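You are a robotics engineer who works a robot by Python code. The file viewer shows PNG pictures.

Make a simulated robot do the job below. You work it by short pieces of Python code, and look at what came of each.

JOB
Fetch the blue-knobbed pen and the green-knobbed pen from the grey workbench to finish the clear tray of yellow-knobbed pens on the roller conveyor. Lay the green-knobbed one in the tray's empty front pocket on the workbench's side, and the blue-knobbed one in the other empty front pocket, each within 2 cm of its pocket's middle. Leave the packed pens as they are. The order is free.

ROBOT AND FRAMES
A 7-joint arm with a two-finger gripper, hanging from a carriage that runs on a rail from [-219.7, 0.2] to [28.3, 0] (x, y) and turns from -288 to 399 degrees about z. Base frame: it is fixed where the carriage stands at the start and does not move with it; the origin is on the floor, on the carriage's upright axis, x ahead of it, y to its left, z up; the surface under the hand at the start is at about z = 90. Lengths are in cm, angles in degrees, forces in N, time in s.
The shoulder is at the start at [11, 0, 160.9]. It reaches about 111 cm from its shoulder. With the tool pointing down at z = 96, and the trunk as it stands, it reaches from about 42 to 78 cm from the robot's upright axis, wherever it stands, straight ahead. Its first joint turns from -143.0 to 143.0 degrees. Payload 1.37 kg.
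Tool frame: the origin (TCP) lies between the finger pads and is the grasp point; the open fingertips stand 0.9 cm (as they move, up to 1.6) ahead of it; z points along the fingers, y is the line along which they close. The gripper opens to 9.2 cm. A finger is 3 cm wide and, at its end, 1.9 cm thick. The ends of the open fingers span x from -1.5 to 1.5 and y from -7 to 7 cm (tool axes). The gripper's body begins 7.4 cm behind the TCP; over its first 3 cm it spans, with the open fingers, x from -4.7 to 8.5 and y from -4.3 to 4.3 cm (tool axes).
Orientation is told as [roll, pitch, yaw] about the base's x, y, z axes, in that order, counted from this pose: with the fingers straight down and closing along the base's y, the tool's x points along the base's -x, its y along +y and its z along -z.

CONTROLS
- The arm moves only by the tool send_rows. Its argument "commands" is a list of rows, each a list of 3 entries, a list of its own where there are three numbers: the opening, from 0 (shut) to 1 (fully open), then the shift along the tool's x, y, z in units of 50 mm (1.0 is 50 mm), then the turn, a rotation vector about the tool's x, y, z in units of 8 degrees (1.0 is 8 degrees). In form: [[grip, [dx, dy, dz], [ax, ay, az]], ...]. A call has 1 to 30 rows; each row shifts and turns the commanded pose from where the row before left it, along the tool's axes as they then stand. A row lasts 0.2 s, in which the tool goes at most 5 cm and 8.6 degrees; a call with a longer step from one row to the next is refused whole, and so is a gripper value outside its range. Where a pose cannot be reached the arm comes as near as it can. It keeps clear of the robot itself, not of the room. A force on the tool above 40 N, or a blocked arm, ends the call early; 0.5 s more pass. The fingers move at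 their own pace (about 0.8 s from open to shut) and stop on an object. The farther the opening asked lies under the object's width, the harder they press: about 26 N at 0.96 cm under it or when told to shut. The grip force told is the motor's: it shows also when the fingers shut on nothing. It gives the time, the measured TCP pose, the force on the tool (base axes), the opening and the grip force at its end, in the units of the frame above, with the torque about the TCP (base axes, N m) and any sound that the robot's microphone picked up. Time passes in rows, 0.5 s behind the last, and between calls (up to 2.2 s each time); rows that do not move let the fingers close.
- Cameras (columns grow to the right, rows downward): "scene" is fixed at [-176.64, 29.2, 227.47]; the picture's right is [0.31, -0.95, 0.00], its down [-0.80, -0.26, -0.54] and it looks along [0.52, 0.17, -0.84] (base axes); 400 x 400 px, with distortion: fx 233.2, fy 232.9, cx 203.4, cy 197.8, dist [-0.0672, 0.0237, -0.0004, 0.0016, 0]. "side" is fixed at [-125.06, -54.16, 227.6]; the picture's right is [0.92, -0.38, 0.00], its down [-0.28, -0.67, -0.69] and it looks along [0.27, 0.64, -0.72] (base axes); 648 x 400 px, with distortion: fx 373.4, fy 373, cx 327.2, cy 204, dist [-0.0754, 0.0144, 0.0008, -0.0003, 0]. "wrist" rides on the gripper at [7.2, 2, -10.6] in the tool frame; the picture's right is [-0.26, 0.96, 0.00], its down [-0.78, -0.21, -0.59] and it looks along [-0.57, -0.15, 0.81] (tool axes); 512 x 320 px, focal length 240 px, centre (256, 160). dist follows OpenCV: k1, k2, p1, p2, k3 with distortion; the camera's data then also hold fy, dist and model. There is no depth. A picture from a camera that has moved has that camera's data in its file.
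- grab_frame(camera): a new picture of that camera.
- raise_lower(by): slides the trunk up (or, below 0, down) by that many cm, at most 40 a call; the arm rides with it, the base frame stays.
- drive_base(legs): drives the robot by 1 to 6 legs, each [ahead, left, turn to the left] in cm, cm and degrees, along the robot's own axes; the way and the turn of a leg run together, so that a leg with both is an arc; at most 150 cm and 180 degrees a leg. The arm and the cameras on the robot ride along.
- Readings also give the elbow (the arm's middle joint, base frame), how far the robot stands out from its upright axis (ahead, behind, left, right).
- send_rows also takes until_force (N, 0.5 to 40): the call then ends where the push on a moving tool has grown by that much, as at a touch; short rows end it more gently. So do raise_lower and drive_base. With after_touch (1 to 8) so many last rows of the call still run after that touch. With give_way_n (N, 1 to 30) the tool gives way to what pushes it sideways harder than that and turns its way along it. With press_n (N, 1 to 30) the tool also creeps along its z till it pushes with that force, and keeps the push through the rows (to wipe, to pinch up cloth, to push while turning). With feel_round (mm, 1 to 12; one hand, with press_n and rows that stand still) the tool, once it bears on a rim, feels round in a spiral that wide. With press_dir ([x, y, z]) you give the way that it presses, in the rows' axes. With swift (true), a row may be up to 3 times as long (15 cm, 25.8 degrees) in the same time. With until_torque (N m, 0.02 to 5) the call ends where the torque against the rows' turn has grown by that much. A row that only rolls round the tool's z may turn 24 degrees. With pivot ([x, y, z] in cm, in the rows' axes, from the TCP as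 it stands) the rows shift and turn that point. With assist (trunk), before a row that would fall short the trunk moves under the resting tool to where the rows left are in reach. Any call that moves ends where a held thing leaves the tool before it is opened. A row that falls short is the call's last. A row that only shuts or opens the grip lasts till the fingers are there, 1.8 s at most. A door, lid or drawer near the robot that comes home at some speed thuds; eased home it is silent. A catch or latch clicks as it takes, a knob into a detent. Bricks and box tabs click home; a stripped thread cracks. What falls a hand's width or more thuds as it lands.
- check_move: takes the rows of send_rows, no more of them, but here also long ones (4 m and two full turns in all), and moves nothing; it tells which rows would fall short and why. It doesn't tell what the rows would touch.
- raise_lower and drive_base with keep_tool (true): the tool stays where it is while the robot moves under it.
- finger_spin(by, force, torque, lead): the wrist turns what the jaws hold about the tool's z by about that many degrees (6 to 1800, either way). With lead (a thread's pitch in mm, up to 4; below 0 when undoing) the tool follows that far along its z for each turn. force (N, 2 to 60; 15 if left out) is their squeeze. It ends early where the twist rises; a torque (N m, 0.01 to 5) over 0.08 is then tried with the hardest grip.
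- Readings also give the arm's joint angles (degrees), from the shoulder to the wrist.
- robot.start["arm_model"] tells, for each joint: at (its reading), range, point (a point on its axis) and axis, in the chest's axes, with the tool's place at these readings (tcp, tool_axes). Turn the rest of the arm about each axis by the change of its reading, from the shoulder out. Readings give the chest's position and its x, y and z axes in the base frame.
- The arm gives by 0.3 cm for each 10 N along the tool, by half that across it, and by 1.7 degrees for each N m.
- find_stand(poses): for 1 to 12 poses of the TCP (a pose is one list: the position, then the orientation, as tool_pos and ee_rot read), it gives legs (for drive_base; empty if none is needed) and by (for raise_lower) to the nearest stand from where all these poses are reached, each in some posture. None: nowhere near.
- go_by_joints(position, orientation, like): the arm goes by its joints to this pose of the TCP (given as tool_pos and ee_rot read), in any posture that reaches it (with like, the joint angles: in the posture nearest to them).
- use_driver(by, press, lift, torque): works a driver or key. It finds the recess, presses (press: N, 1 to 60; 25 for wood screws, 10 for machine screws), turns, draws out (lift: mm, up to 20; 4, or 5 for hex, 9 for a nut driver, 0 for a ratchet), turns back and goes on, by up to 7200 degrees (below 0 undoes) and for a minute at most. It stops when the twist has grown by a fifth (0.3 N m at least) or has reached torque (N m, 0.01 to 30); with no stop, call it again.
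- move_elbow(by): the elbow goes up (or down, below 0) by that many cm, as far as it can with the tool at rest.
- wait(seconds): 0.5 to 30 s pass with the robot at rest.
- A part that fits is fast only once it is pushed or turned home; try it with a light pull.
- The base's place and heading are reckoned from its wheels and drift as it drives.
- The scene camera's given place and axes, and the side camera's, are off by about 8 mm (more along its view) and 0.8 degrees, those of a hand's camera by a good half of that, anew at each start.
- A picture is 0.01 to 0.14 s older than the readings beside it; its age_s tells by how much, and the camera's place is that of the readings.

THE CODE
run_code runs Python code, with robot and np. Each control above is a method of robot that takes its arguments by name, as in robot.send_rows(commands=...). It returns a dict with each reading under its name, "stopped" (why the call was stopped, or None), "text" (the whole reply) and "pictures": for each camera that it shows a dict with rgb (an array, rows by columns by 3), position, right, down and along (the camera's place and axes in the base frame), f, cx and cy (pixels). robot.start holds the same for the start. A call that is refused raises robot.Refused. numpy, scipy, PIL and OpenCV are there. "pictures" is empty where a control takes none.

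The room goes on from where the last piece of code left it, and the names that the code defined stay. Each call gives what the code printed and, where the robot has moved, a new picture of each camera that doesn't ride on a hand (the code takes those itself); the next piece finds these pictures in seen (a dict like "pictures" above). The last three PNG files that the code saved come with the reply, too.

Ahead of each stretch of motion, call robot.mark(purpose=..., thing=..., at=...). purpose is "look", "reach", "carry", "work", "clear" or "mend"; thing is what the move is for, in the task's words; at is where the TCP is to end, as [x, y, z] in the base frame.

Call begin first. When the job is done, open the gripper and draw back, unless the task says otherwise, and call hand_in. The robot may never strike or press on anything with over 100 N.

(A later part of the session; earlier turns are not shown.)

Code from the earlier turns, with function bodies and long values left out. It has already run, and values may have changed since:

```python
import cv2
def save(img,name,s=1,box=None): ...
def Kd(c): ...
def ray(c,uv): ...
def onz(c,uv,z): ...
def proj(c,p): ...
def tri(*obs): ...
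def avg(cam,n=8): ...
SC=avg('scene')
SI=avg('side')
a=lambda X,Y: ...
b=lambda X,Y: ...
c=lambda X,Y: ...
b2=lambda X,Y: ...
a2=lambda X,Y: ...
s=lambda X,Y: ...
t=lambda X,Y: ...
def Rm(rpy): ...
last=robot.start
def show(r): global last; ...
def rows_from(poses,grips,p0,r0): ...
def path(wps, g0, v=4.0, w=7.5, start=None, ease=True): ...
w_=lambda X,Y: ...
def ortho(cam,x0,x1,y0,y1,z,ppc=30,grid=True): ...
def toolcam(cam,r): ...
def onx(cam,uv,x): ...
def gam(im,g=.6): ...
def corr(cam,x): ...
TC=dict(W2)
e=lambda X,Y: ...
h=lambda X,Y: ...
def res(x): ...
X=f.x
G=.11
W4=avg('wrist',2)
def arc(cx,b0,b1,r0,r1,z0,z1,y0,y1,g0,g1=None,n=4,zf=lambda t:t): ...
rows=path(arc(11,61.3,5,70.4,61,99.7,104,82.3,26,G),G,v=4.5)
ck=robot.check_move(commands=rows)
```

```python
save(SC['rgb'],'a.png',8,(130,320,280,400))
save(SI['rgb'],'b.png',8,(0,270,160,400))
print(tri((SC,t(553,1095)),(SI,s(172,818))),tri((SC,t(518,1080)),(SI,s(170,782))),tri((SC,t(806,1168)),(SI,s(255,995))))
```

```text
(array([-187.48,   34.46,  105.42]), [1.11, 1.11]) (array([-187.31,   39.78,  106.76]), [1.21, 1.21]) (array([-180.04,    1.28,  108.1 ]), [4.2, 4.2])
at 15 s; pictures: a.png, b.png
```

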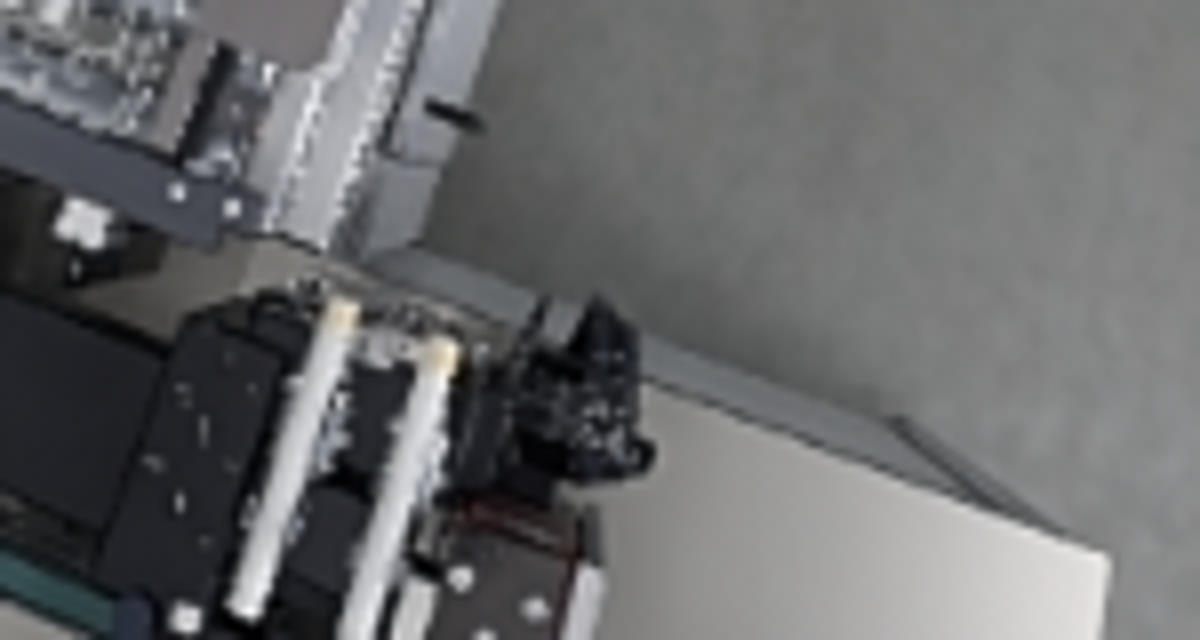

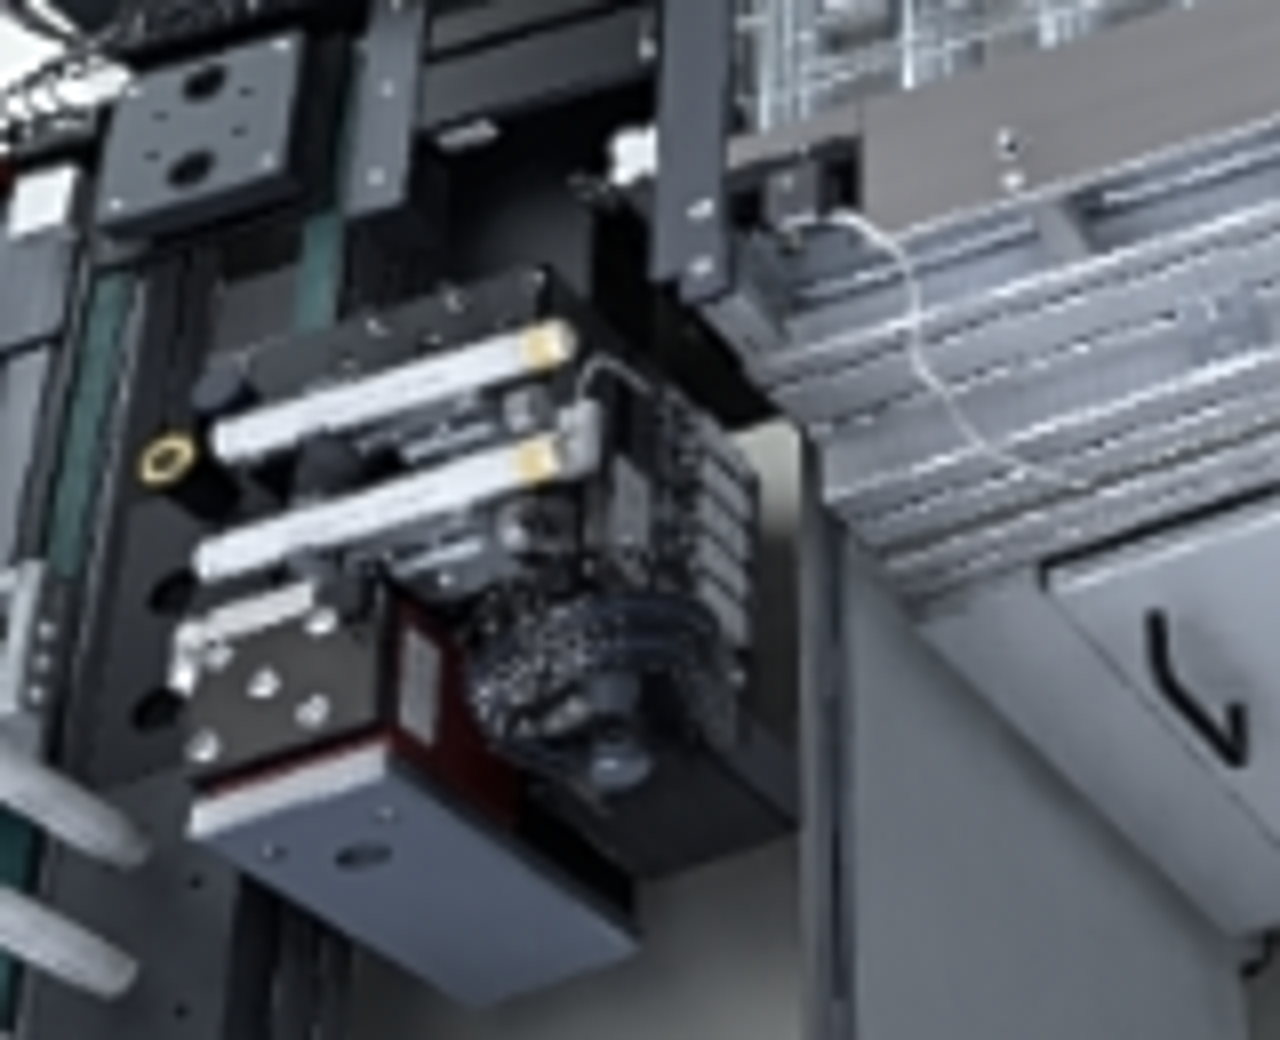

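```python
for z in (70,80,90,100): print(z,onz(SI,(15,375),z),onz(SI,(14,391),z),onz(SC,t(806,1168),z),onz(SI,(100,324),z),onz(SI,(101,398),z))
print(onz(SC,(130+890/8,320+418/8),0))
```

```text
70 [-227.96   43.81   70.  ] [-227.45   36.65   70.  ] [-186.06  -10.32   70.  ] [-192.6    55.43   70.  ] [-192.5    20.85   70.  ]
80 [-221.43   37.6    80.  ] [-220.96   30.89   80.  ] [-185.46   -7.81   80.  ] [-188.32   48.47   80.  ] [-188.22   16.09   80.  ]
90 [-214.91   31.38   90.  ] [-214.46   25.12   90.  ] [-184.86   -5.3    90.  ] [-184.03   41.52   90.  ] [-183.94   11.33   90.  ]
100 [-208.38   25.16  100.  ] [-207.96   19.36  100.  ] [-184.26   -2.79  100.  ] [-179.75   34.57  100.  ] [-179.66    6.57  100.  ]
[-186.     -5.42    0.  ]
at 15 s; pictures: none, as the robot has not moved
```

```python
show(robot.drive_base(legs=[[-150,0,0],[-48,0,0]]))
W6=avg('wrist',2);R_W6=last;save(W6['rgb'],'w.png',2)
```

```text
stopped None
clock 25.3
tool_pos [-128.79, 4.59, 104.11]
ee_rot [-0.1, 0.1, 25.6]
contact_force [-0.2, 0.1, -0.7]
torque [0.0, 0.01, 0.0]
finger_gap 1.51
finger_force 12.7
joint angles [-43.1, 15.5, 30.9, 13.8, 41.5, -38.1, -16.8]
elbow [-151.14, 0.94, 127.25]
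robot x, y, heading [-200.73, 0.29, -0.9]
stands out [77.9, 14.0, 16.3, 10.9]
chest position [-200.83, 0.1, 149.54]
at 25 s; pictures: scene, side, w.png
```

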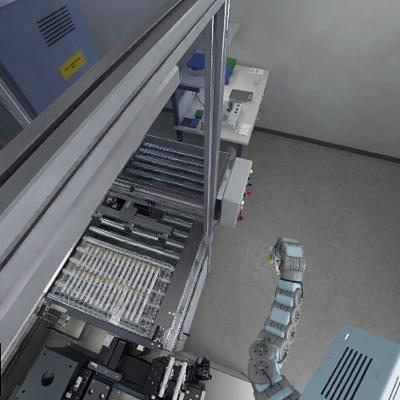

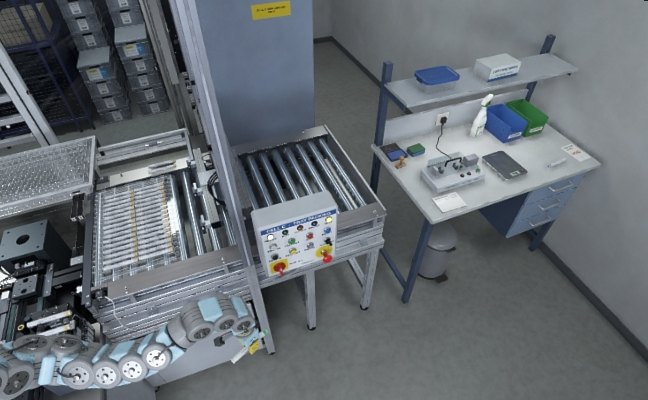

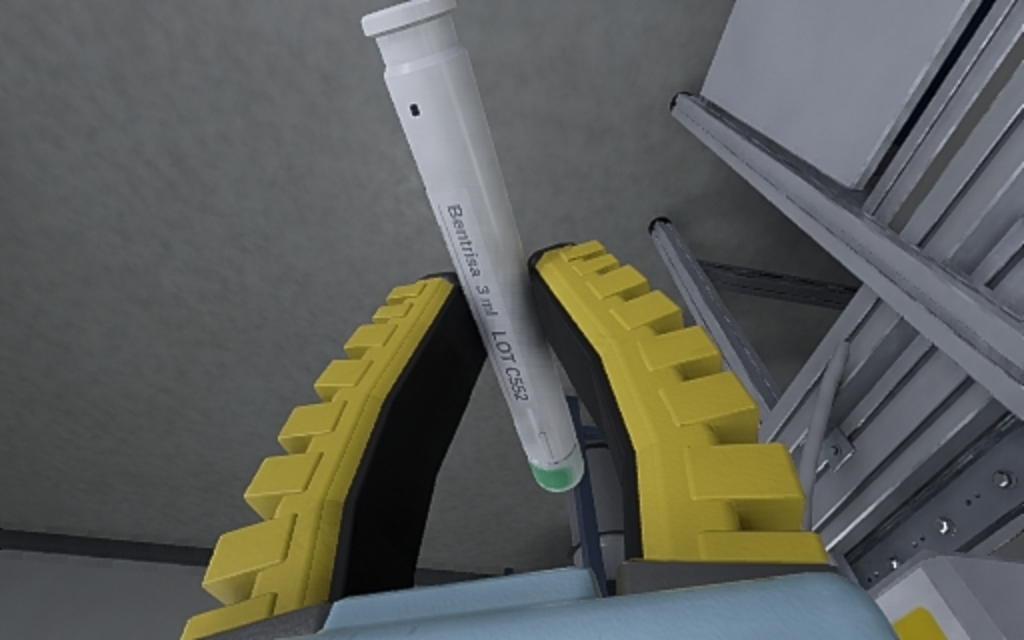

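```python
def tp(r,v): return np.array(r['tool_pos'])+Rm(r['ee_rot'])@np.array(v,float)
def over(cam,pts_,box,s_,name):
    im=cv2.resize(np.clip(cam['rgb'],0,255).astype('uint8')[box[1]:box[3],box[0]:box[2]],None,fx=s_,fy=s_,interpolation=cv2.INTER_CUBIC)
    for u in proj(cam,pts_): cv2.circle(im,(int((u[0]+.5-box[0])*s_),int((u[1]+.5-box[1])*s_)),4,(255,0,0),1)
    save(im,name)
q=[tp(last,[-6.6,0,.35]),tp(last,[7.3,0,.35]),tp(last,[0,0,.35])]
over(avg('side',4),q,(200,290,290,380),9,'b.png');over(avg('scene',4),q,(250,220,320,290),10,'a.png')
wp=arc(-189.8,4.4,61.9,61.2,69,104.1,110,25.6,0,G,zf=lambda t:min(1,t*1.34))
print(np.array(wp))
rows=path(wp,G,v=4.5);print(len(rows),robot.check_move(commands=rows+[[G,[0,0,.66],[0,0,0]]]*4)['text'])
```

```text
[[-130.01   20.32  106.08    0.      0.     19.2     0.11]
 [-135.3    35.6   108.05    0.      0.     12.8     0.11]
 [-144.52   49.45  110.      0.      0.      6.4     0.11]
 [-157.3    60.87  110.      0.      0.      0.      0.11]]
16 every row is in reach
at 25 s; pictures: scene, side, b.png, a.png
```

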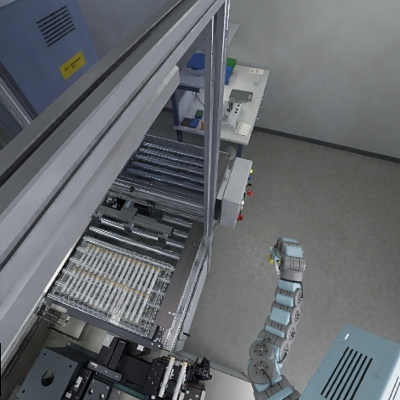

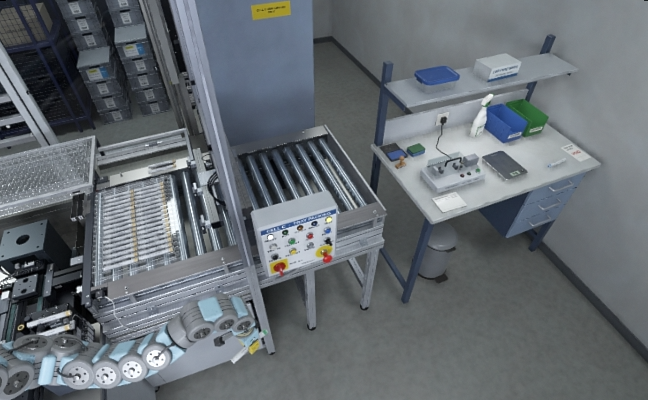

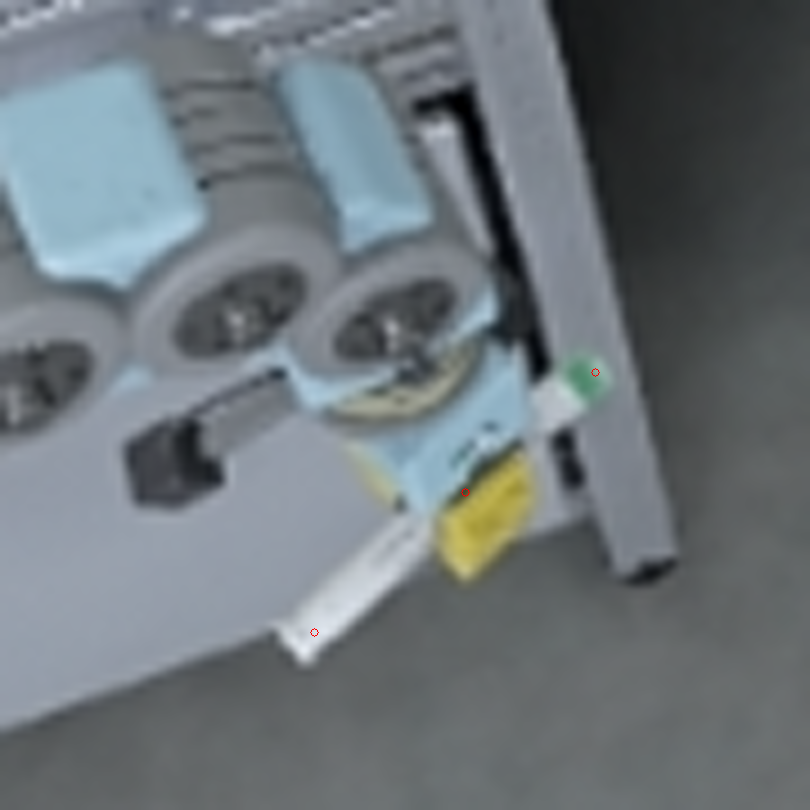

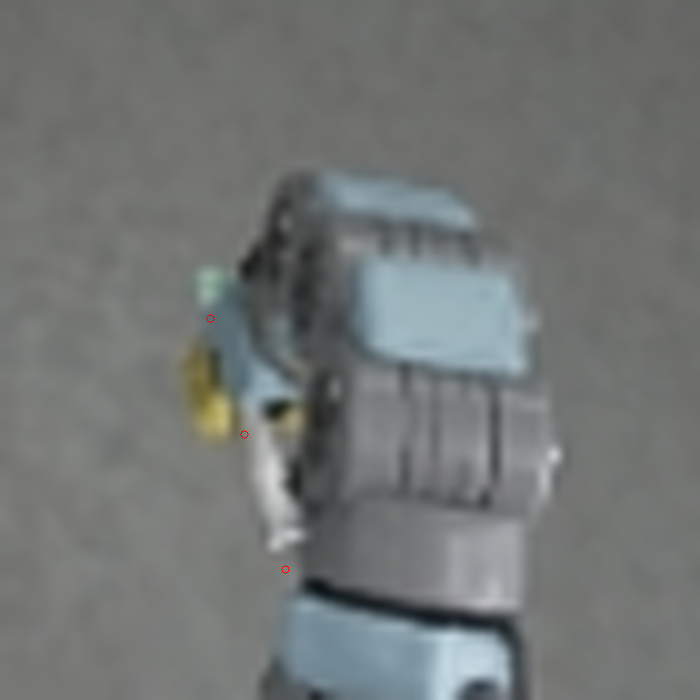

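```python
print(tri((SI,(200+585/9-.5,290+378/9-.5)),(SC,(250+210/10-.5,220+283/10-.5))),q[0])
wp[-1][:2]=[-157.8,60.5]
rows=path(wp,G,v=4.5)
robot.mark(purpose='carry',thing='green-knobbed pen',at=[-157.8,61,98])
show(robot.send_rows(commands=rows))
W7=avg('wrist',5);R_W7=last;save(W7['rgb'],'w.png',3)
save(ortho(corr(W7,X),-170,-140,48,76,97,40),'o.png')
```

```text
(array([-122.38,    7.48,  104.98]), [1.13, 1.13]) [-122.84    7.44  103.75]
stopped None
clock 28.9
tool_pos [-157.96, 60.16, 110.13]
ee_rot [0.0, -0.3, 0.4]
contact_force [-0.3, -0.8, 0.1]
torque [0.0, 0.02, 0.01]
finger_gap 1.51
finger_force 12.3
joint angles [-97.0, 26.4, 23.2, 4.9, 7.8, -34.0, 51.6]
elbow [-172.1, 42.24, 136.95]
robot x, y, heading [-200.77, 0.29, -0.9]
stands out [48.6, 14.0, 67.6, 10.0]
chest position [-200.87, 0.1, 149.52]
at 29 s; pictures: scene, side, w.png, o.png
```

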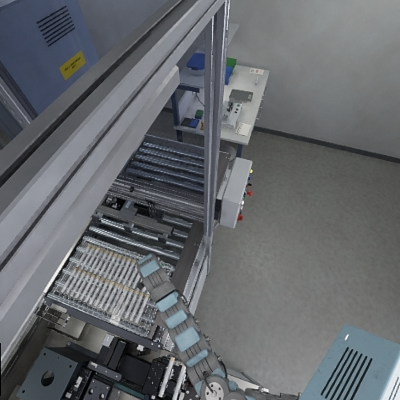

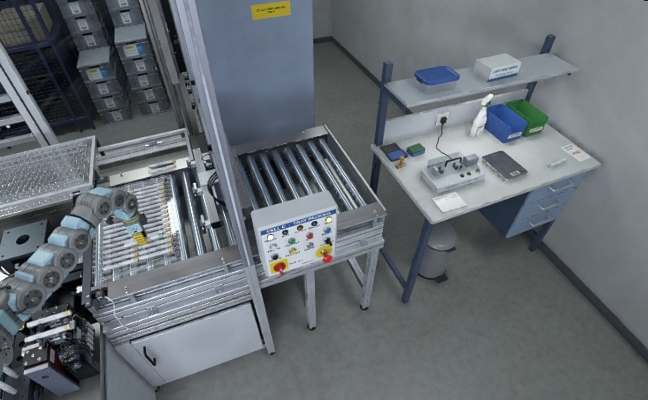

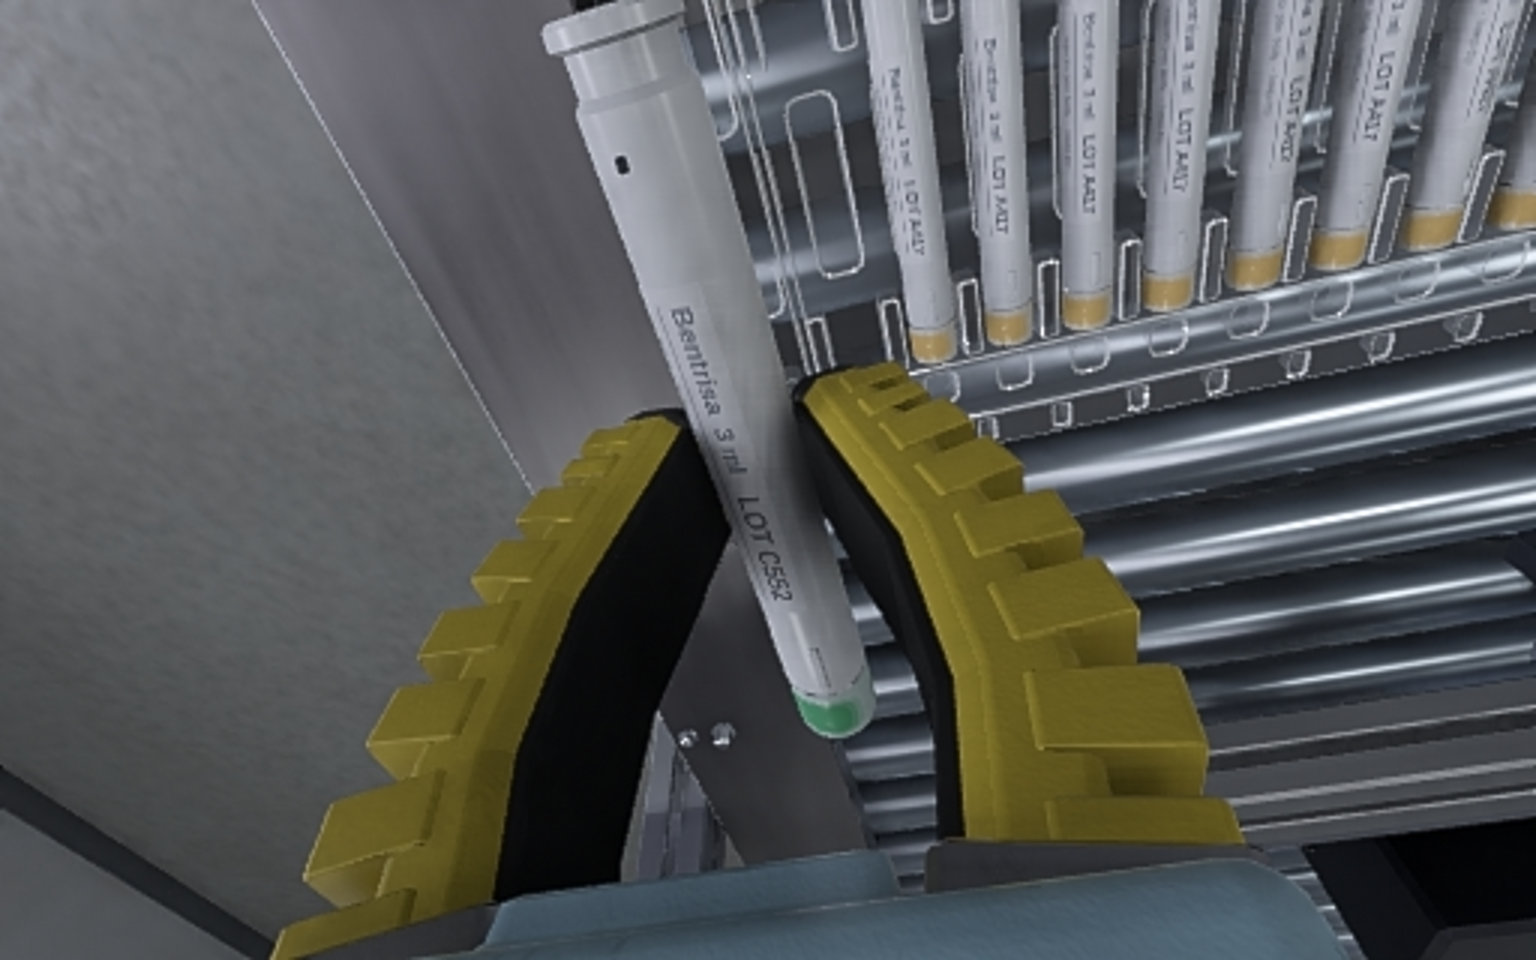

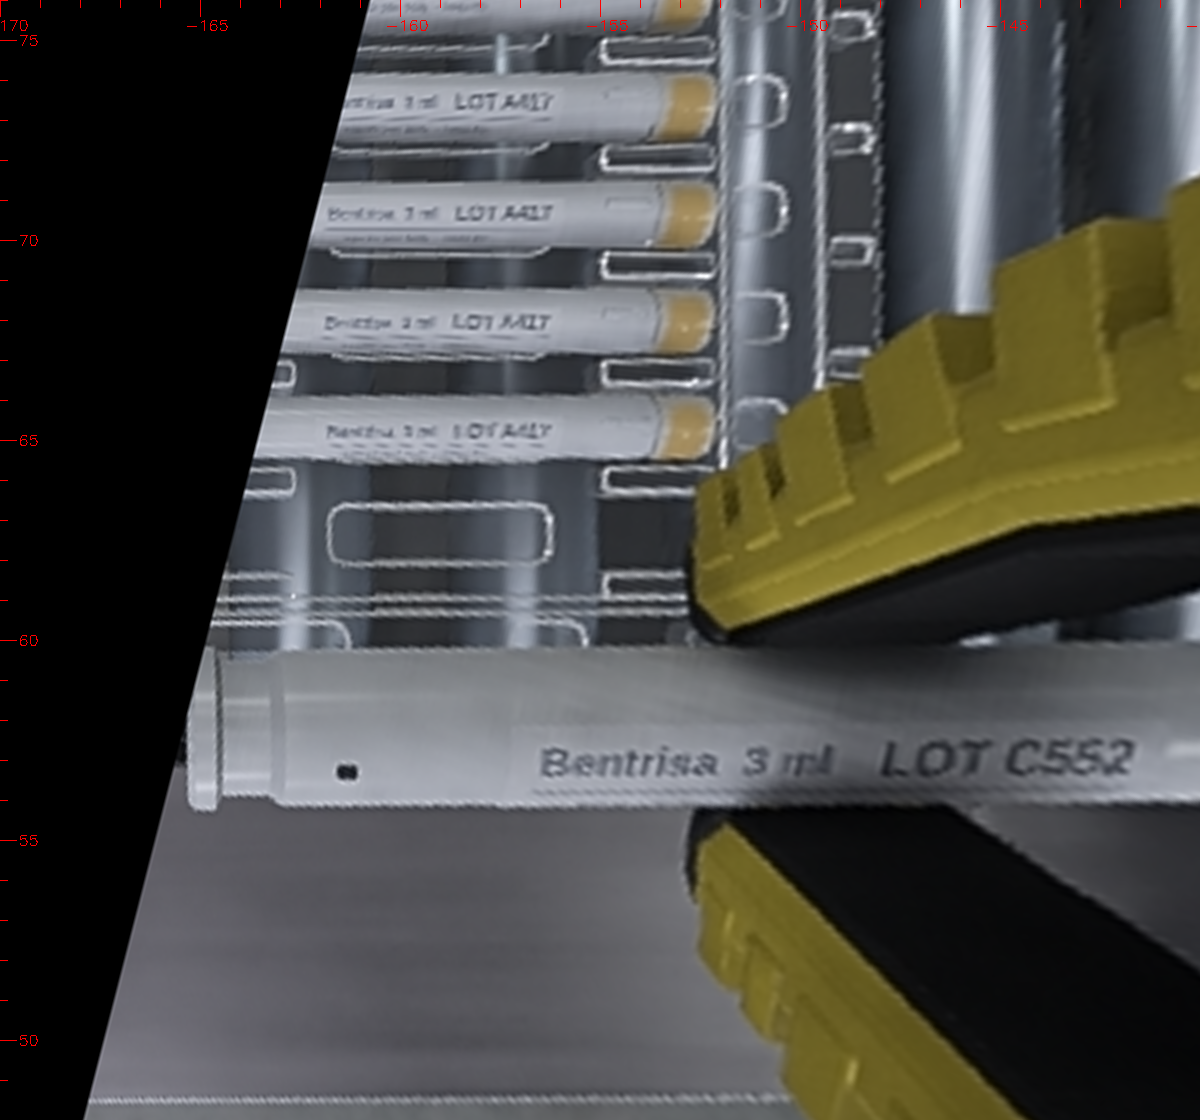

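```python
show(robot.raise_lower(by=-7))
W8=avg('wrist',5);R_W8=last;save(W8['rgb'],'w.png',3)
save(np.hstack([ortho(corr(k,X),-167,-146,54,74,94.5,40) for k in (W7,W8)]),'o.png')
```

```text
stopped None
clock 30.3
tool_pos [-157.98, 60.3, 102.96]
ee_rot [0.0, -0.2, -0.2]
contact_force [0.0, 0.8, -1.2]
torque [0.04, 0.02, -0.02]
finger_gap 1.51
finger_force 12.8
joint angles [-96.9, 26.4, 23.1, 4.9, 7.7, -33.9, 52.1]
elbow [-171.92, 42.28, 129.68]
robot x, y, heading [-200.78, 0.29, -0.9]
stands out [48.6, 14.0, 67.7, 10.0]
chest position [-200.76, 0.14, 142.58]
at 30 s; pictures: scene, side, w.png, o.png
```

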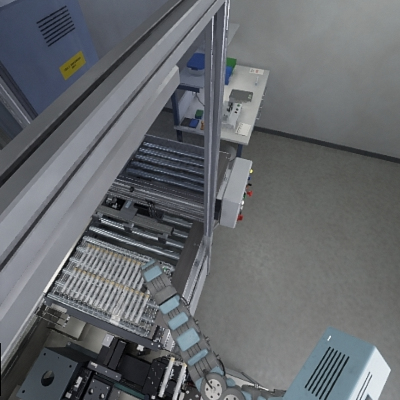

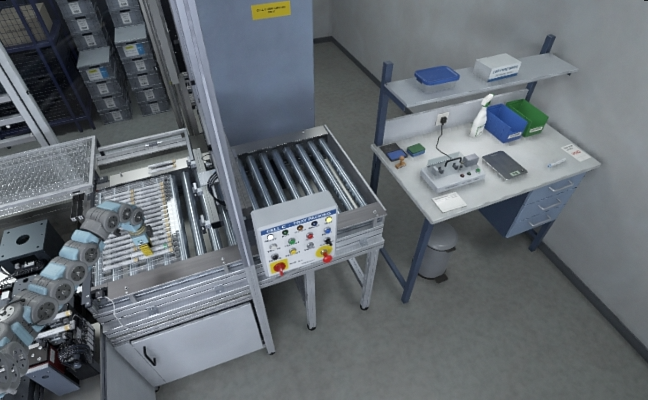

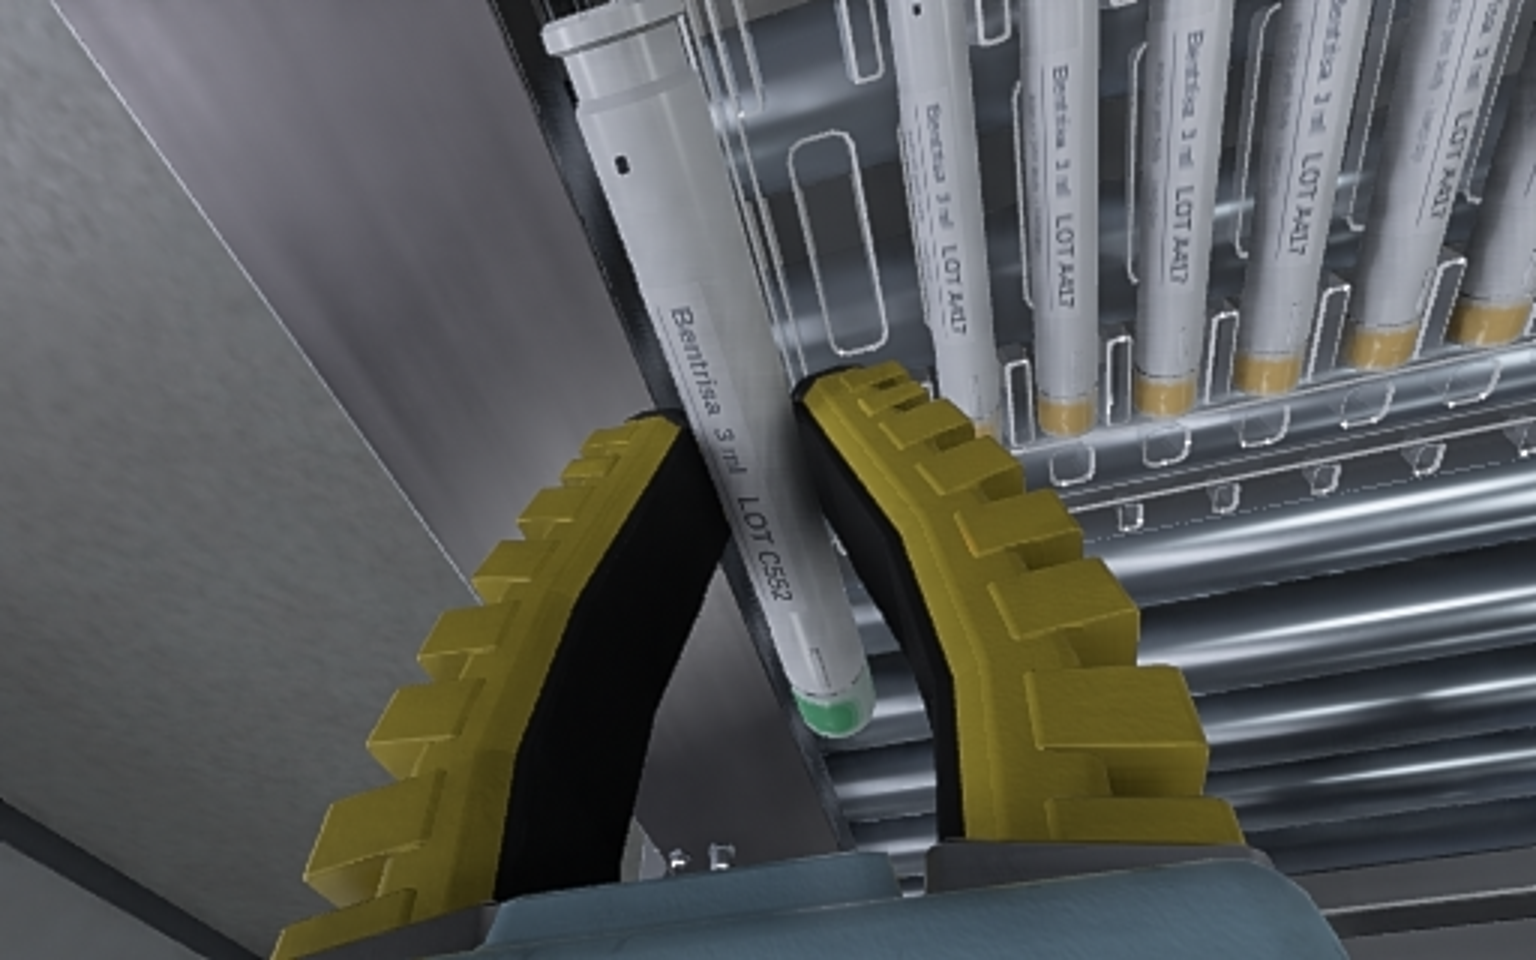

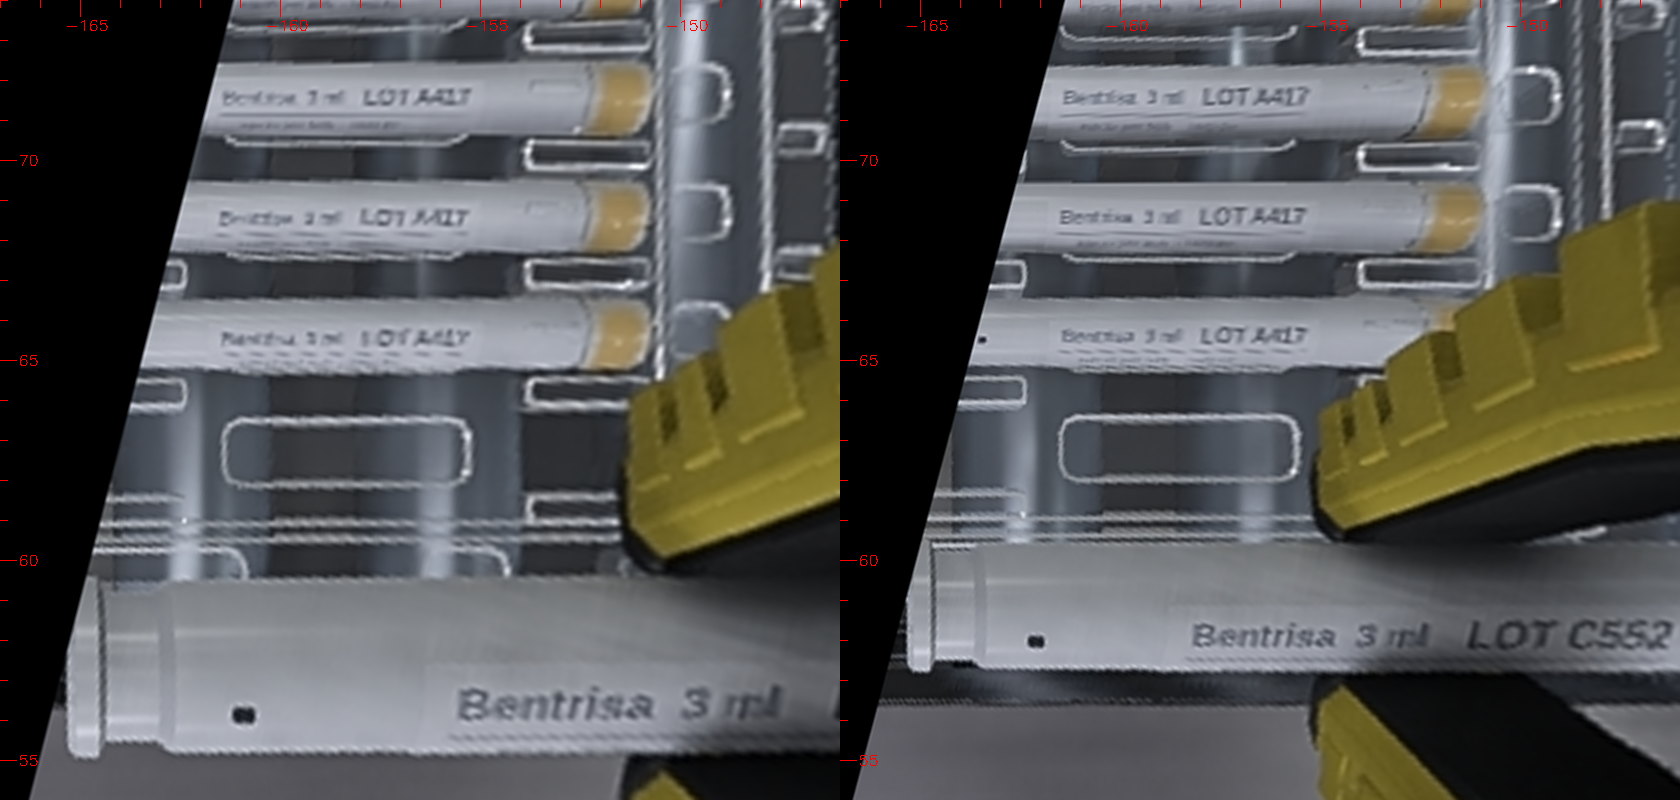

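```python
C7,C8=corr(W7,X),corr(W8,X);v=lambda X,Y:(X/3,Y/3)
for n,p,q in [('t1 B',(894,68),(933,105)),('t1 7',(919,254),(960,333)),('t2 B',(990,39),(1060,66)),('t2 7',(1002,234),(1067,308)),('t3 B',(1090,13),(1196,31)),('t3 7',(1090,214),(1180,283)),('t4 7',(1181,192),(1296,255)),
 ('rib a',(846,48),(871,80)),('rib b',(941,21),(994,42)),('rib2 start',(968,281),(1016,361)),('rib3 start',(1048,262),(1119,338)),('rib4 start',(1131,241),(1225,313)),('rib5 start',(1217,220),(1336,287)),('rib3 end',(1050,335),(1117,423)),
 ('floor a',(808,95),(820,137)),('floor b',(842,274),(864,350)),('end nub',(1062,403),(1130,505)),('end nub',(1139,386),(1226,484)),('end oval',(1017,387),(1074,483)),('end oval',(1090,370),(1166,464)),('bolt',(722,737),(720,860))]:
    print(n,*tri((C7,v(*p)),(C8,v(*q))))
T=corr(TC,X)
print('held',[onz(T,v(*p),z) for p,z in [((682,309),-.5),((783,601),-.5),((622,164),-.5)]])
print('dot n',onz(C8,v(917,9),94.5))
# rail edges: lines along x
def yz(c1,u1,c2,u2):
    o1,r1=ray(c1,u1);o2,r2=ray(c2,u2);t_=np.linalg.solve(np.stack([r1[1:],-r2[1:]],1),(o2-o1)[1:]);return (o1+t_[0]*r1)[1:]
print('rail outer',yz(C7,v(400,260),C8,v(300,350)))
print('rail inner',onz(C8,v(600,265),96),onz(C8,v(765,700),96))
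save(gam(W8['rgb'],.8),'w.png',7,(150,0,380,170))
```

```text
t1 B [-161.65   65.42   95.55] [0.03, 0.03]
t1 7 [-155.27   65.62   94.29] [0.05, 0.05]
t2 B [-161.56   68.48   94.77] [0.0, 0.0]
t2 7 [-155.3    68.6    94.41] [0.05, 0.05]
t3 B [-161.46   71.53   94.6 ] [0.01, 0.01]
t3 7 [-155.19   71.72   94.3 ] [0.03, 0.03]
t4 7 [-154.98   75.02   93.86] [0.01, 0.01]
rib a [-162.64   64.04   96.48] [0.05, 0.05]
rib b [-162.38   67.13   94.48] [0.01, 0.01]
rib2 start [-153.25   67.47   93.1 ] [0.01, 0.01]
rib3 start [-153.34   70.5    93.33] [0.02, 0.02]
rib4 start [-153.4    73.55   93.38] [0.01, 0.01]
rib5 start [-153.37   76.67   93.32] [0.0, 0.0]
rib3 end [-150.22   70.5    93.36] [0.02, 0.02]
floor a [-161.3    62.81   93.64] [0.07, 0.07]
floor b [-154.5    62.82   92.38] [0.11, 0.11]
end nub [-147.53   70.57   94.45] [0.01, 0.01]
end nub [-147.39   73.78   94.22] [0.01, 0.01]
end oval [-148.23   69.01   93.57] [0.03, 0.03]
end oval [-148.42   71.95   93.8 ] [0.03, 0.03]
bolt [-130.31   50.72   95.59] [0.06, 0.06]
held [array([ 3.57, -0.23, -0.5 ]), array([-2.67, -0.25, -0.5 ]), array([ 5.66, -0.34, -0.5 ])]
dot n [-163.47   65.51   94.5 ]
rail outer [46.91 94.24]
rail inner [-160.32   56.92   96.  ] [-142.62   56.42   96.  ]
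at 30 s; pictures: w.png
```

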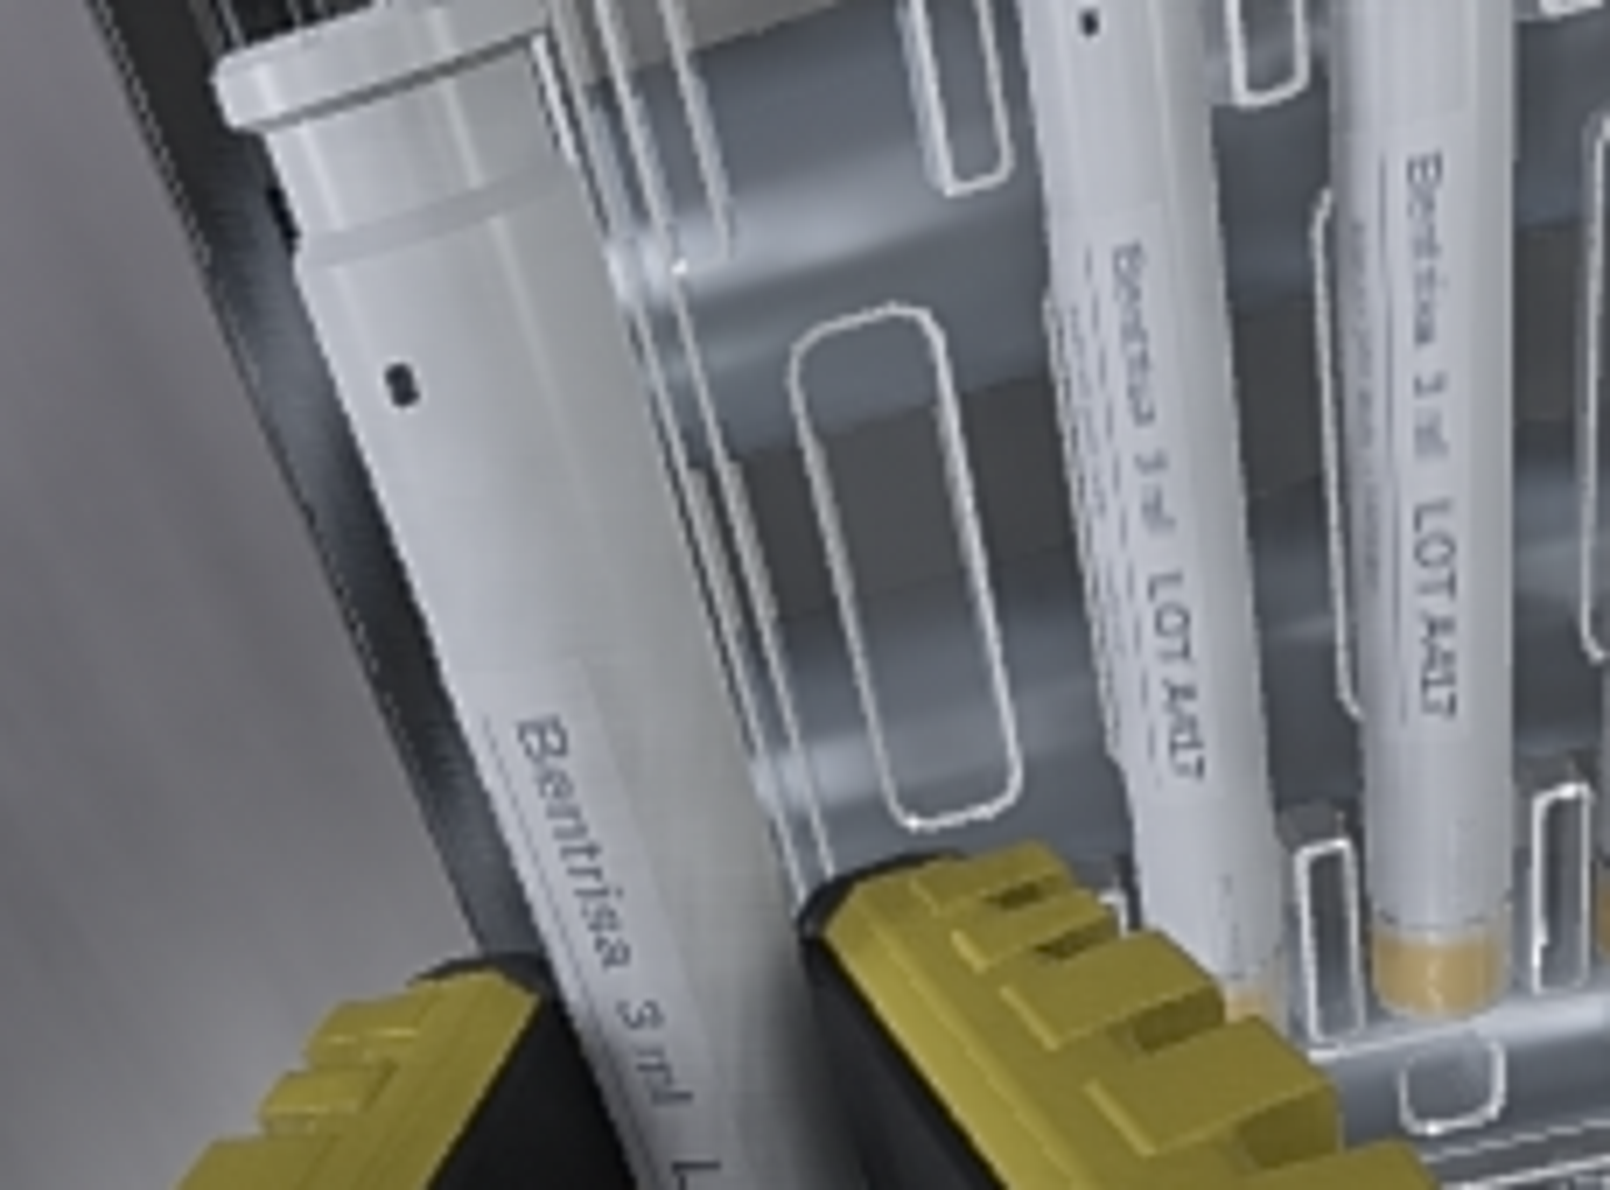

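```python
rows=path([[-157.9,62.4,99.5,6,0,.1,G],[-157.9,62.65,96.8,8,0,.1,G]],G,v=2.0)
ck=robot.check_move(commands=rows+[[G,[0,-.07,.5],[0,0,0]]]);print(ck['text'])
if 'every row' in ck['text']:
    robot.mark(purpose='carry',thing='green-knobbed pen',at=[-157.9,62.65,94.9])
    show(robot.send_rows(commands=rows))
    W9=avg('wrist',4);R_W9=last;save(W9['rgb'],'w.png',3)
    save(np.hstack([ortho(corr(k,X),-167,-146,54,74,94.3,40) for k in (W8,W9)]),'o.png')
```

```text
every row is in reach
stopped None
clock 32.5
tool_pos [-157.87, 62.63, 96.84]
ee_rot [7.9, 0.0, 0.3]
contact_force [-0.2, 0.2, -0.8]
torque [-0.03, -0.02, 0.0]
finger_gap 1.51
finger_force 12.5
joint angles [-97.1, 28.1, 23.5, -0.8, 9.7, -25.7, 47.6]
elbow [-171.7, 42.57, 129.03]
robot x, y, heading [-200.78, 0.29, -0.9]
stands out [49.0, 14.0, 67.0, 10.0]
chest position [-200.84, 0.1, 142.58]
at 33 s; pictures: scene, side, w.png, o.png
```

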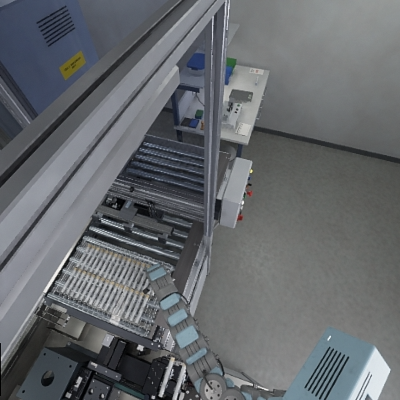

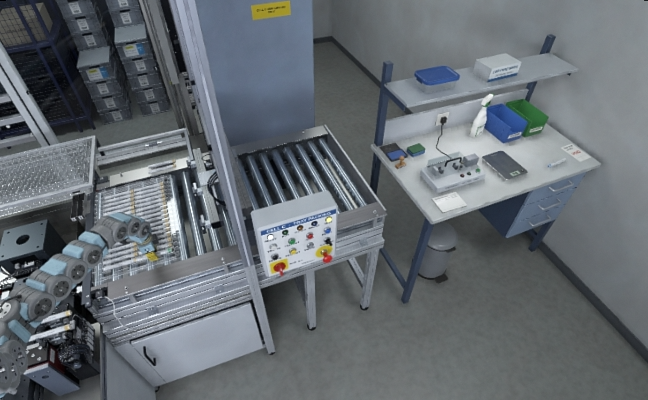

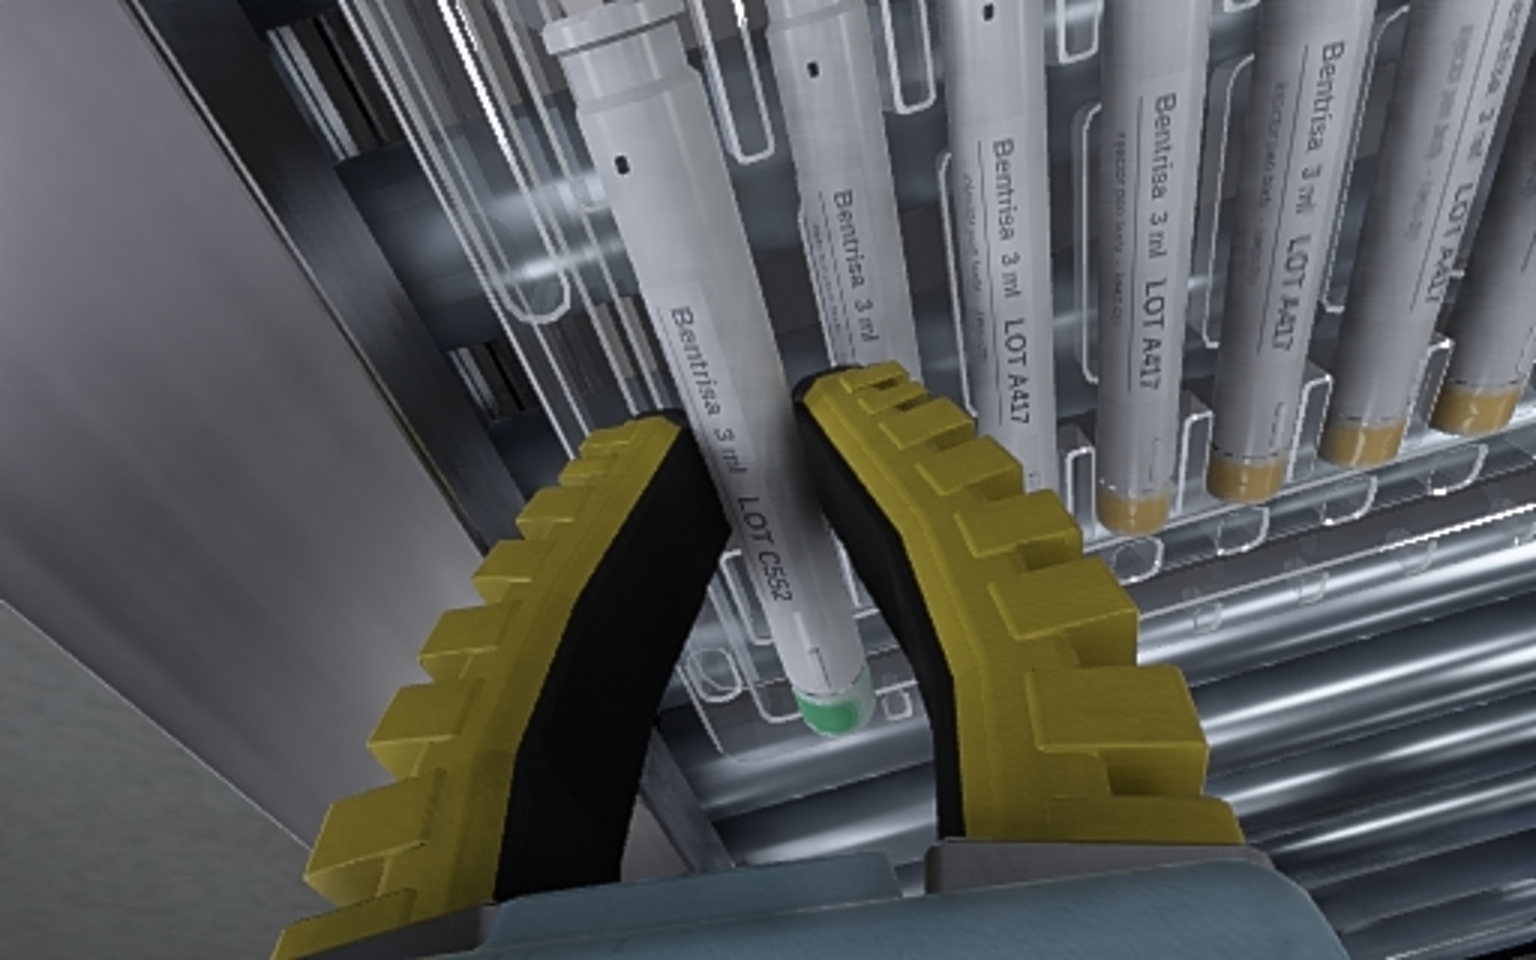

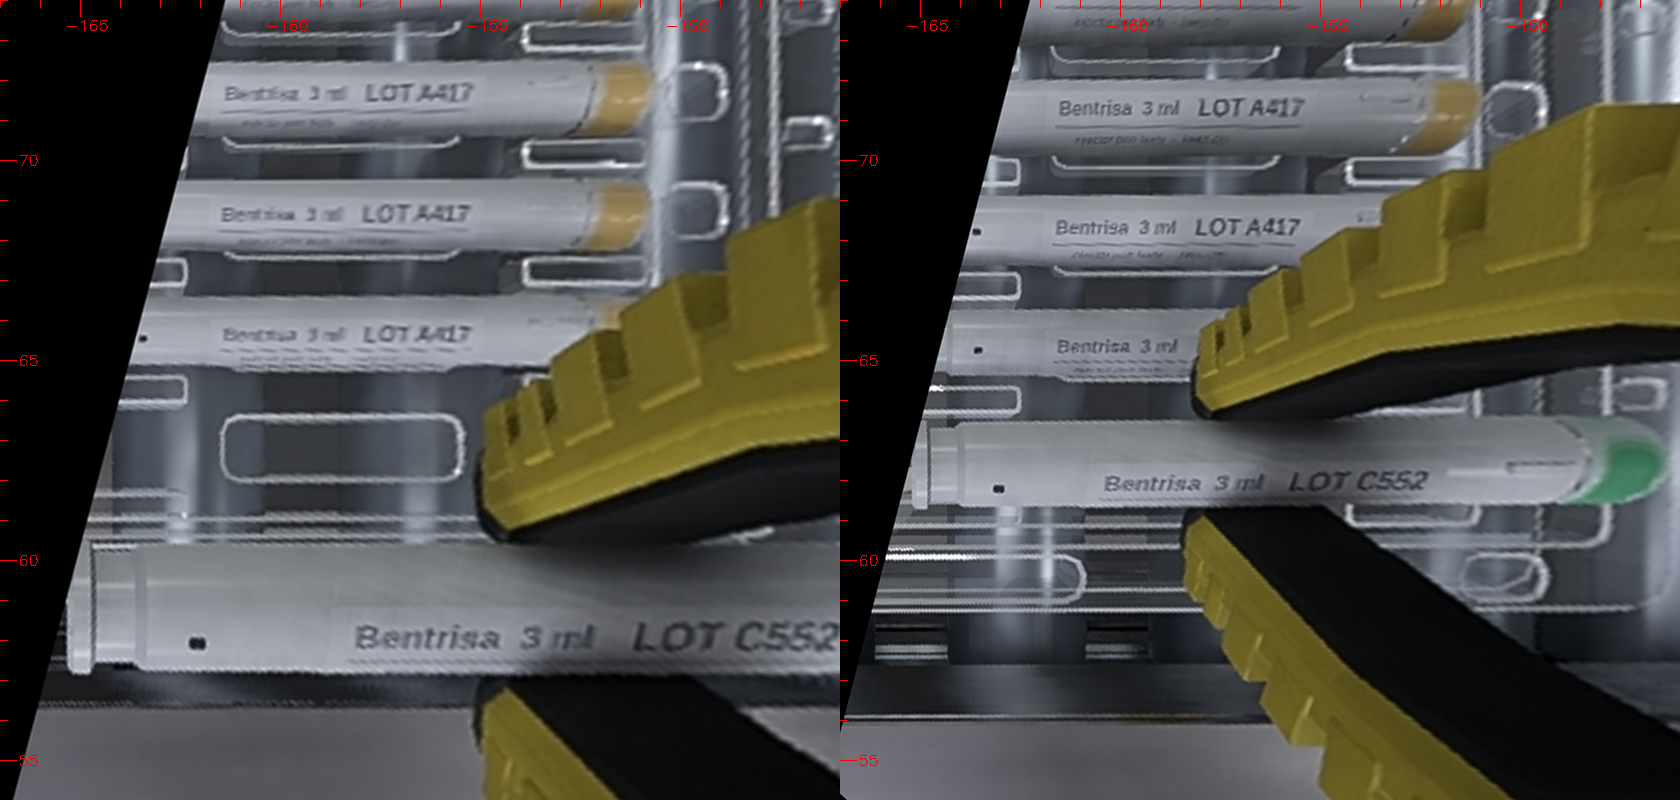

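```python
def vert(dz,g,n=1):
    d=Rm(last['ee_rot']).T@np.array([0,0,dz])/5
    return [[g,[float(x) for x in d],[0,0,0]]]*n
show(robot.send_rows(commands=vert(-.4,G,3)+vert(-.15,G,10),until_force=2.0))
W10=avg('wrist',3);R_W10=last;save(W10['rgb'],'w.png',3)
save(ortho(corr(W10,X),-167,-146,54,74,94.3,40),'o.png')
```

```text
stopped stopped in row 7: the force on the tool changed by as much as was asked; the commanded pose now lies on the row's line, as far along as the tool got
clock 34.4
tool_pos [-157.77, 62.56, 95.31]
ee_rot [7.9, 0.0, 0.3]
contact_force [0.0, 0.2, -0.4]
torque [0.0, -0.02, 0.0]
finger_gap 1.51
finger_force 12.2
joint angles [-95.5, 27.7, 22.3, -1.0, 10.2, -25.1, 48.1]
elbow [-171.43, 42.41, 127.9]
robot x, y, heading [-200.78, 0.29, -0.9]
stands out [48.9, 14.0, 67.1, 10.0]
chest position [-200.84, 0.1, 142.57]
at 34 s; pictures: scene, side, w.png, o.png
```

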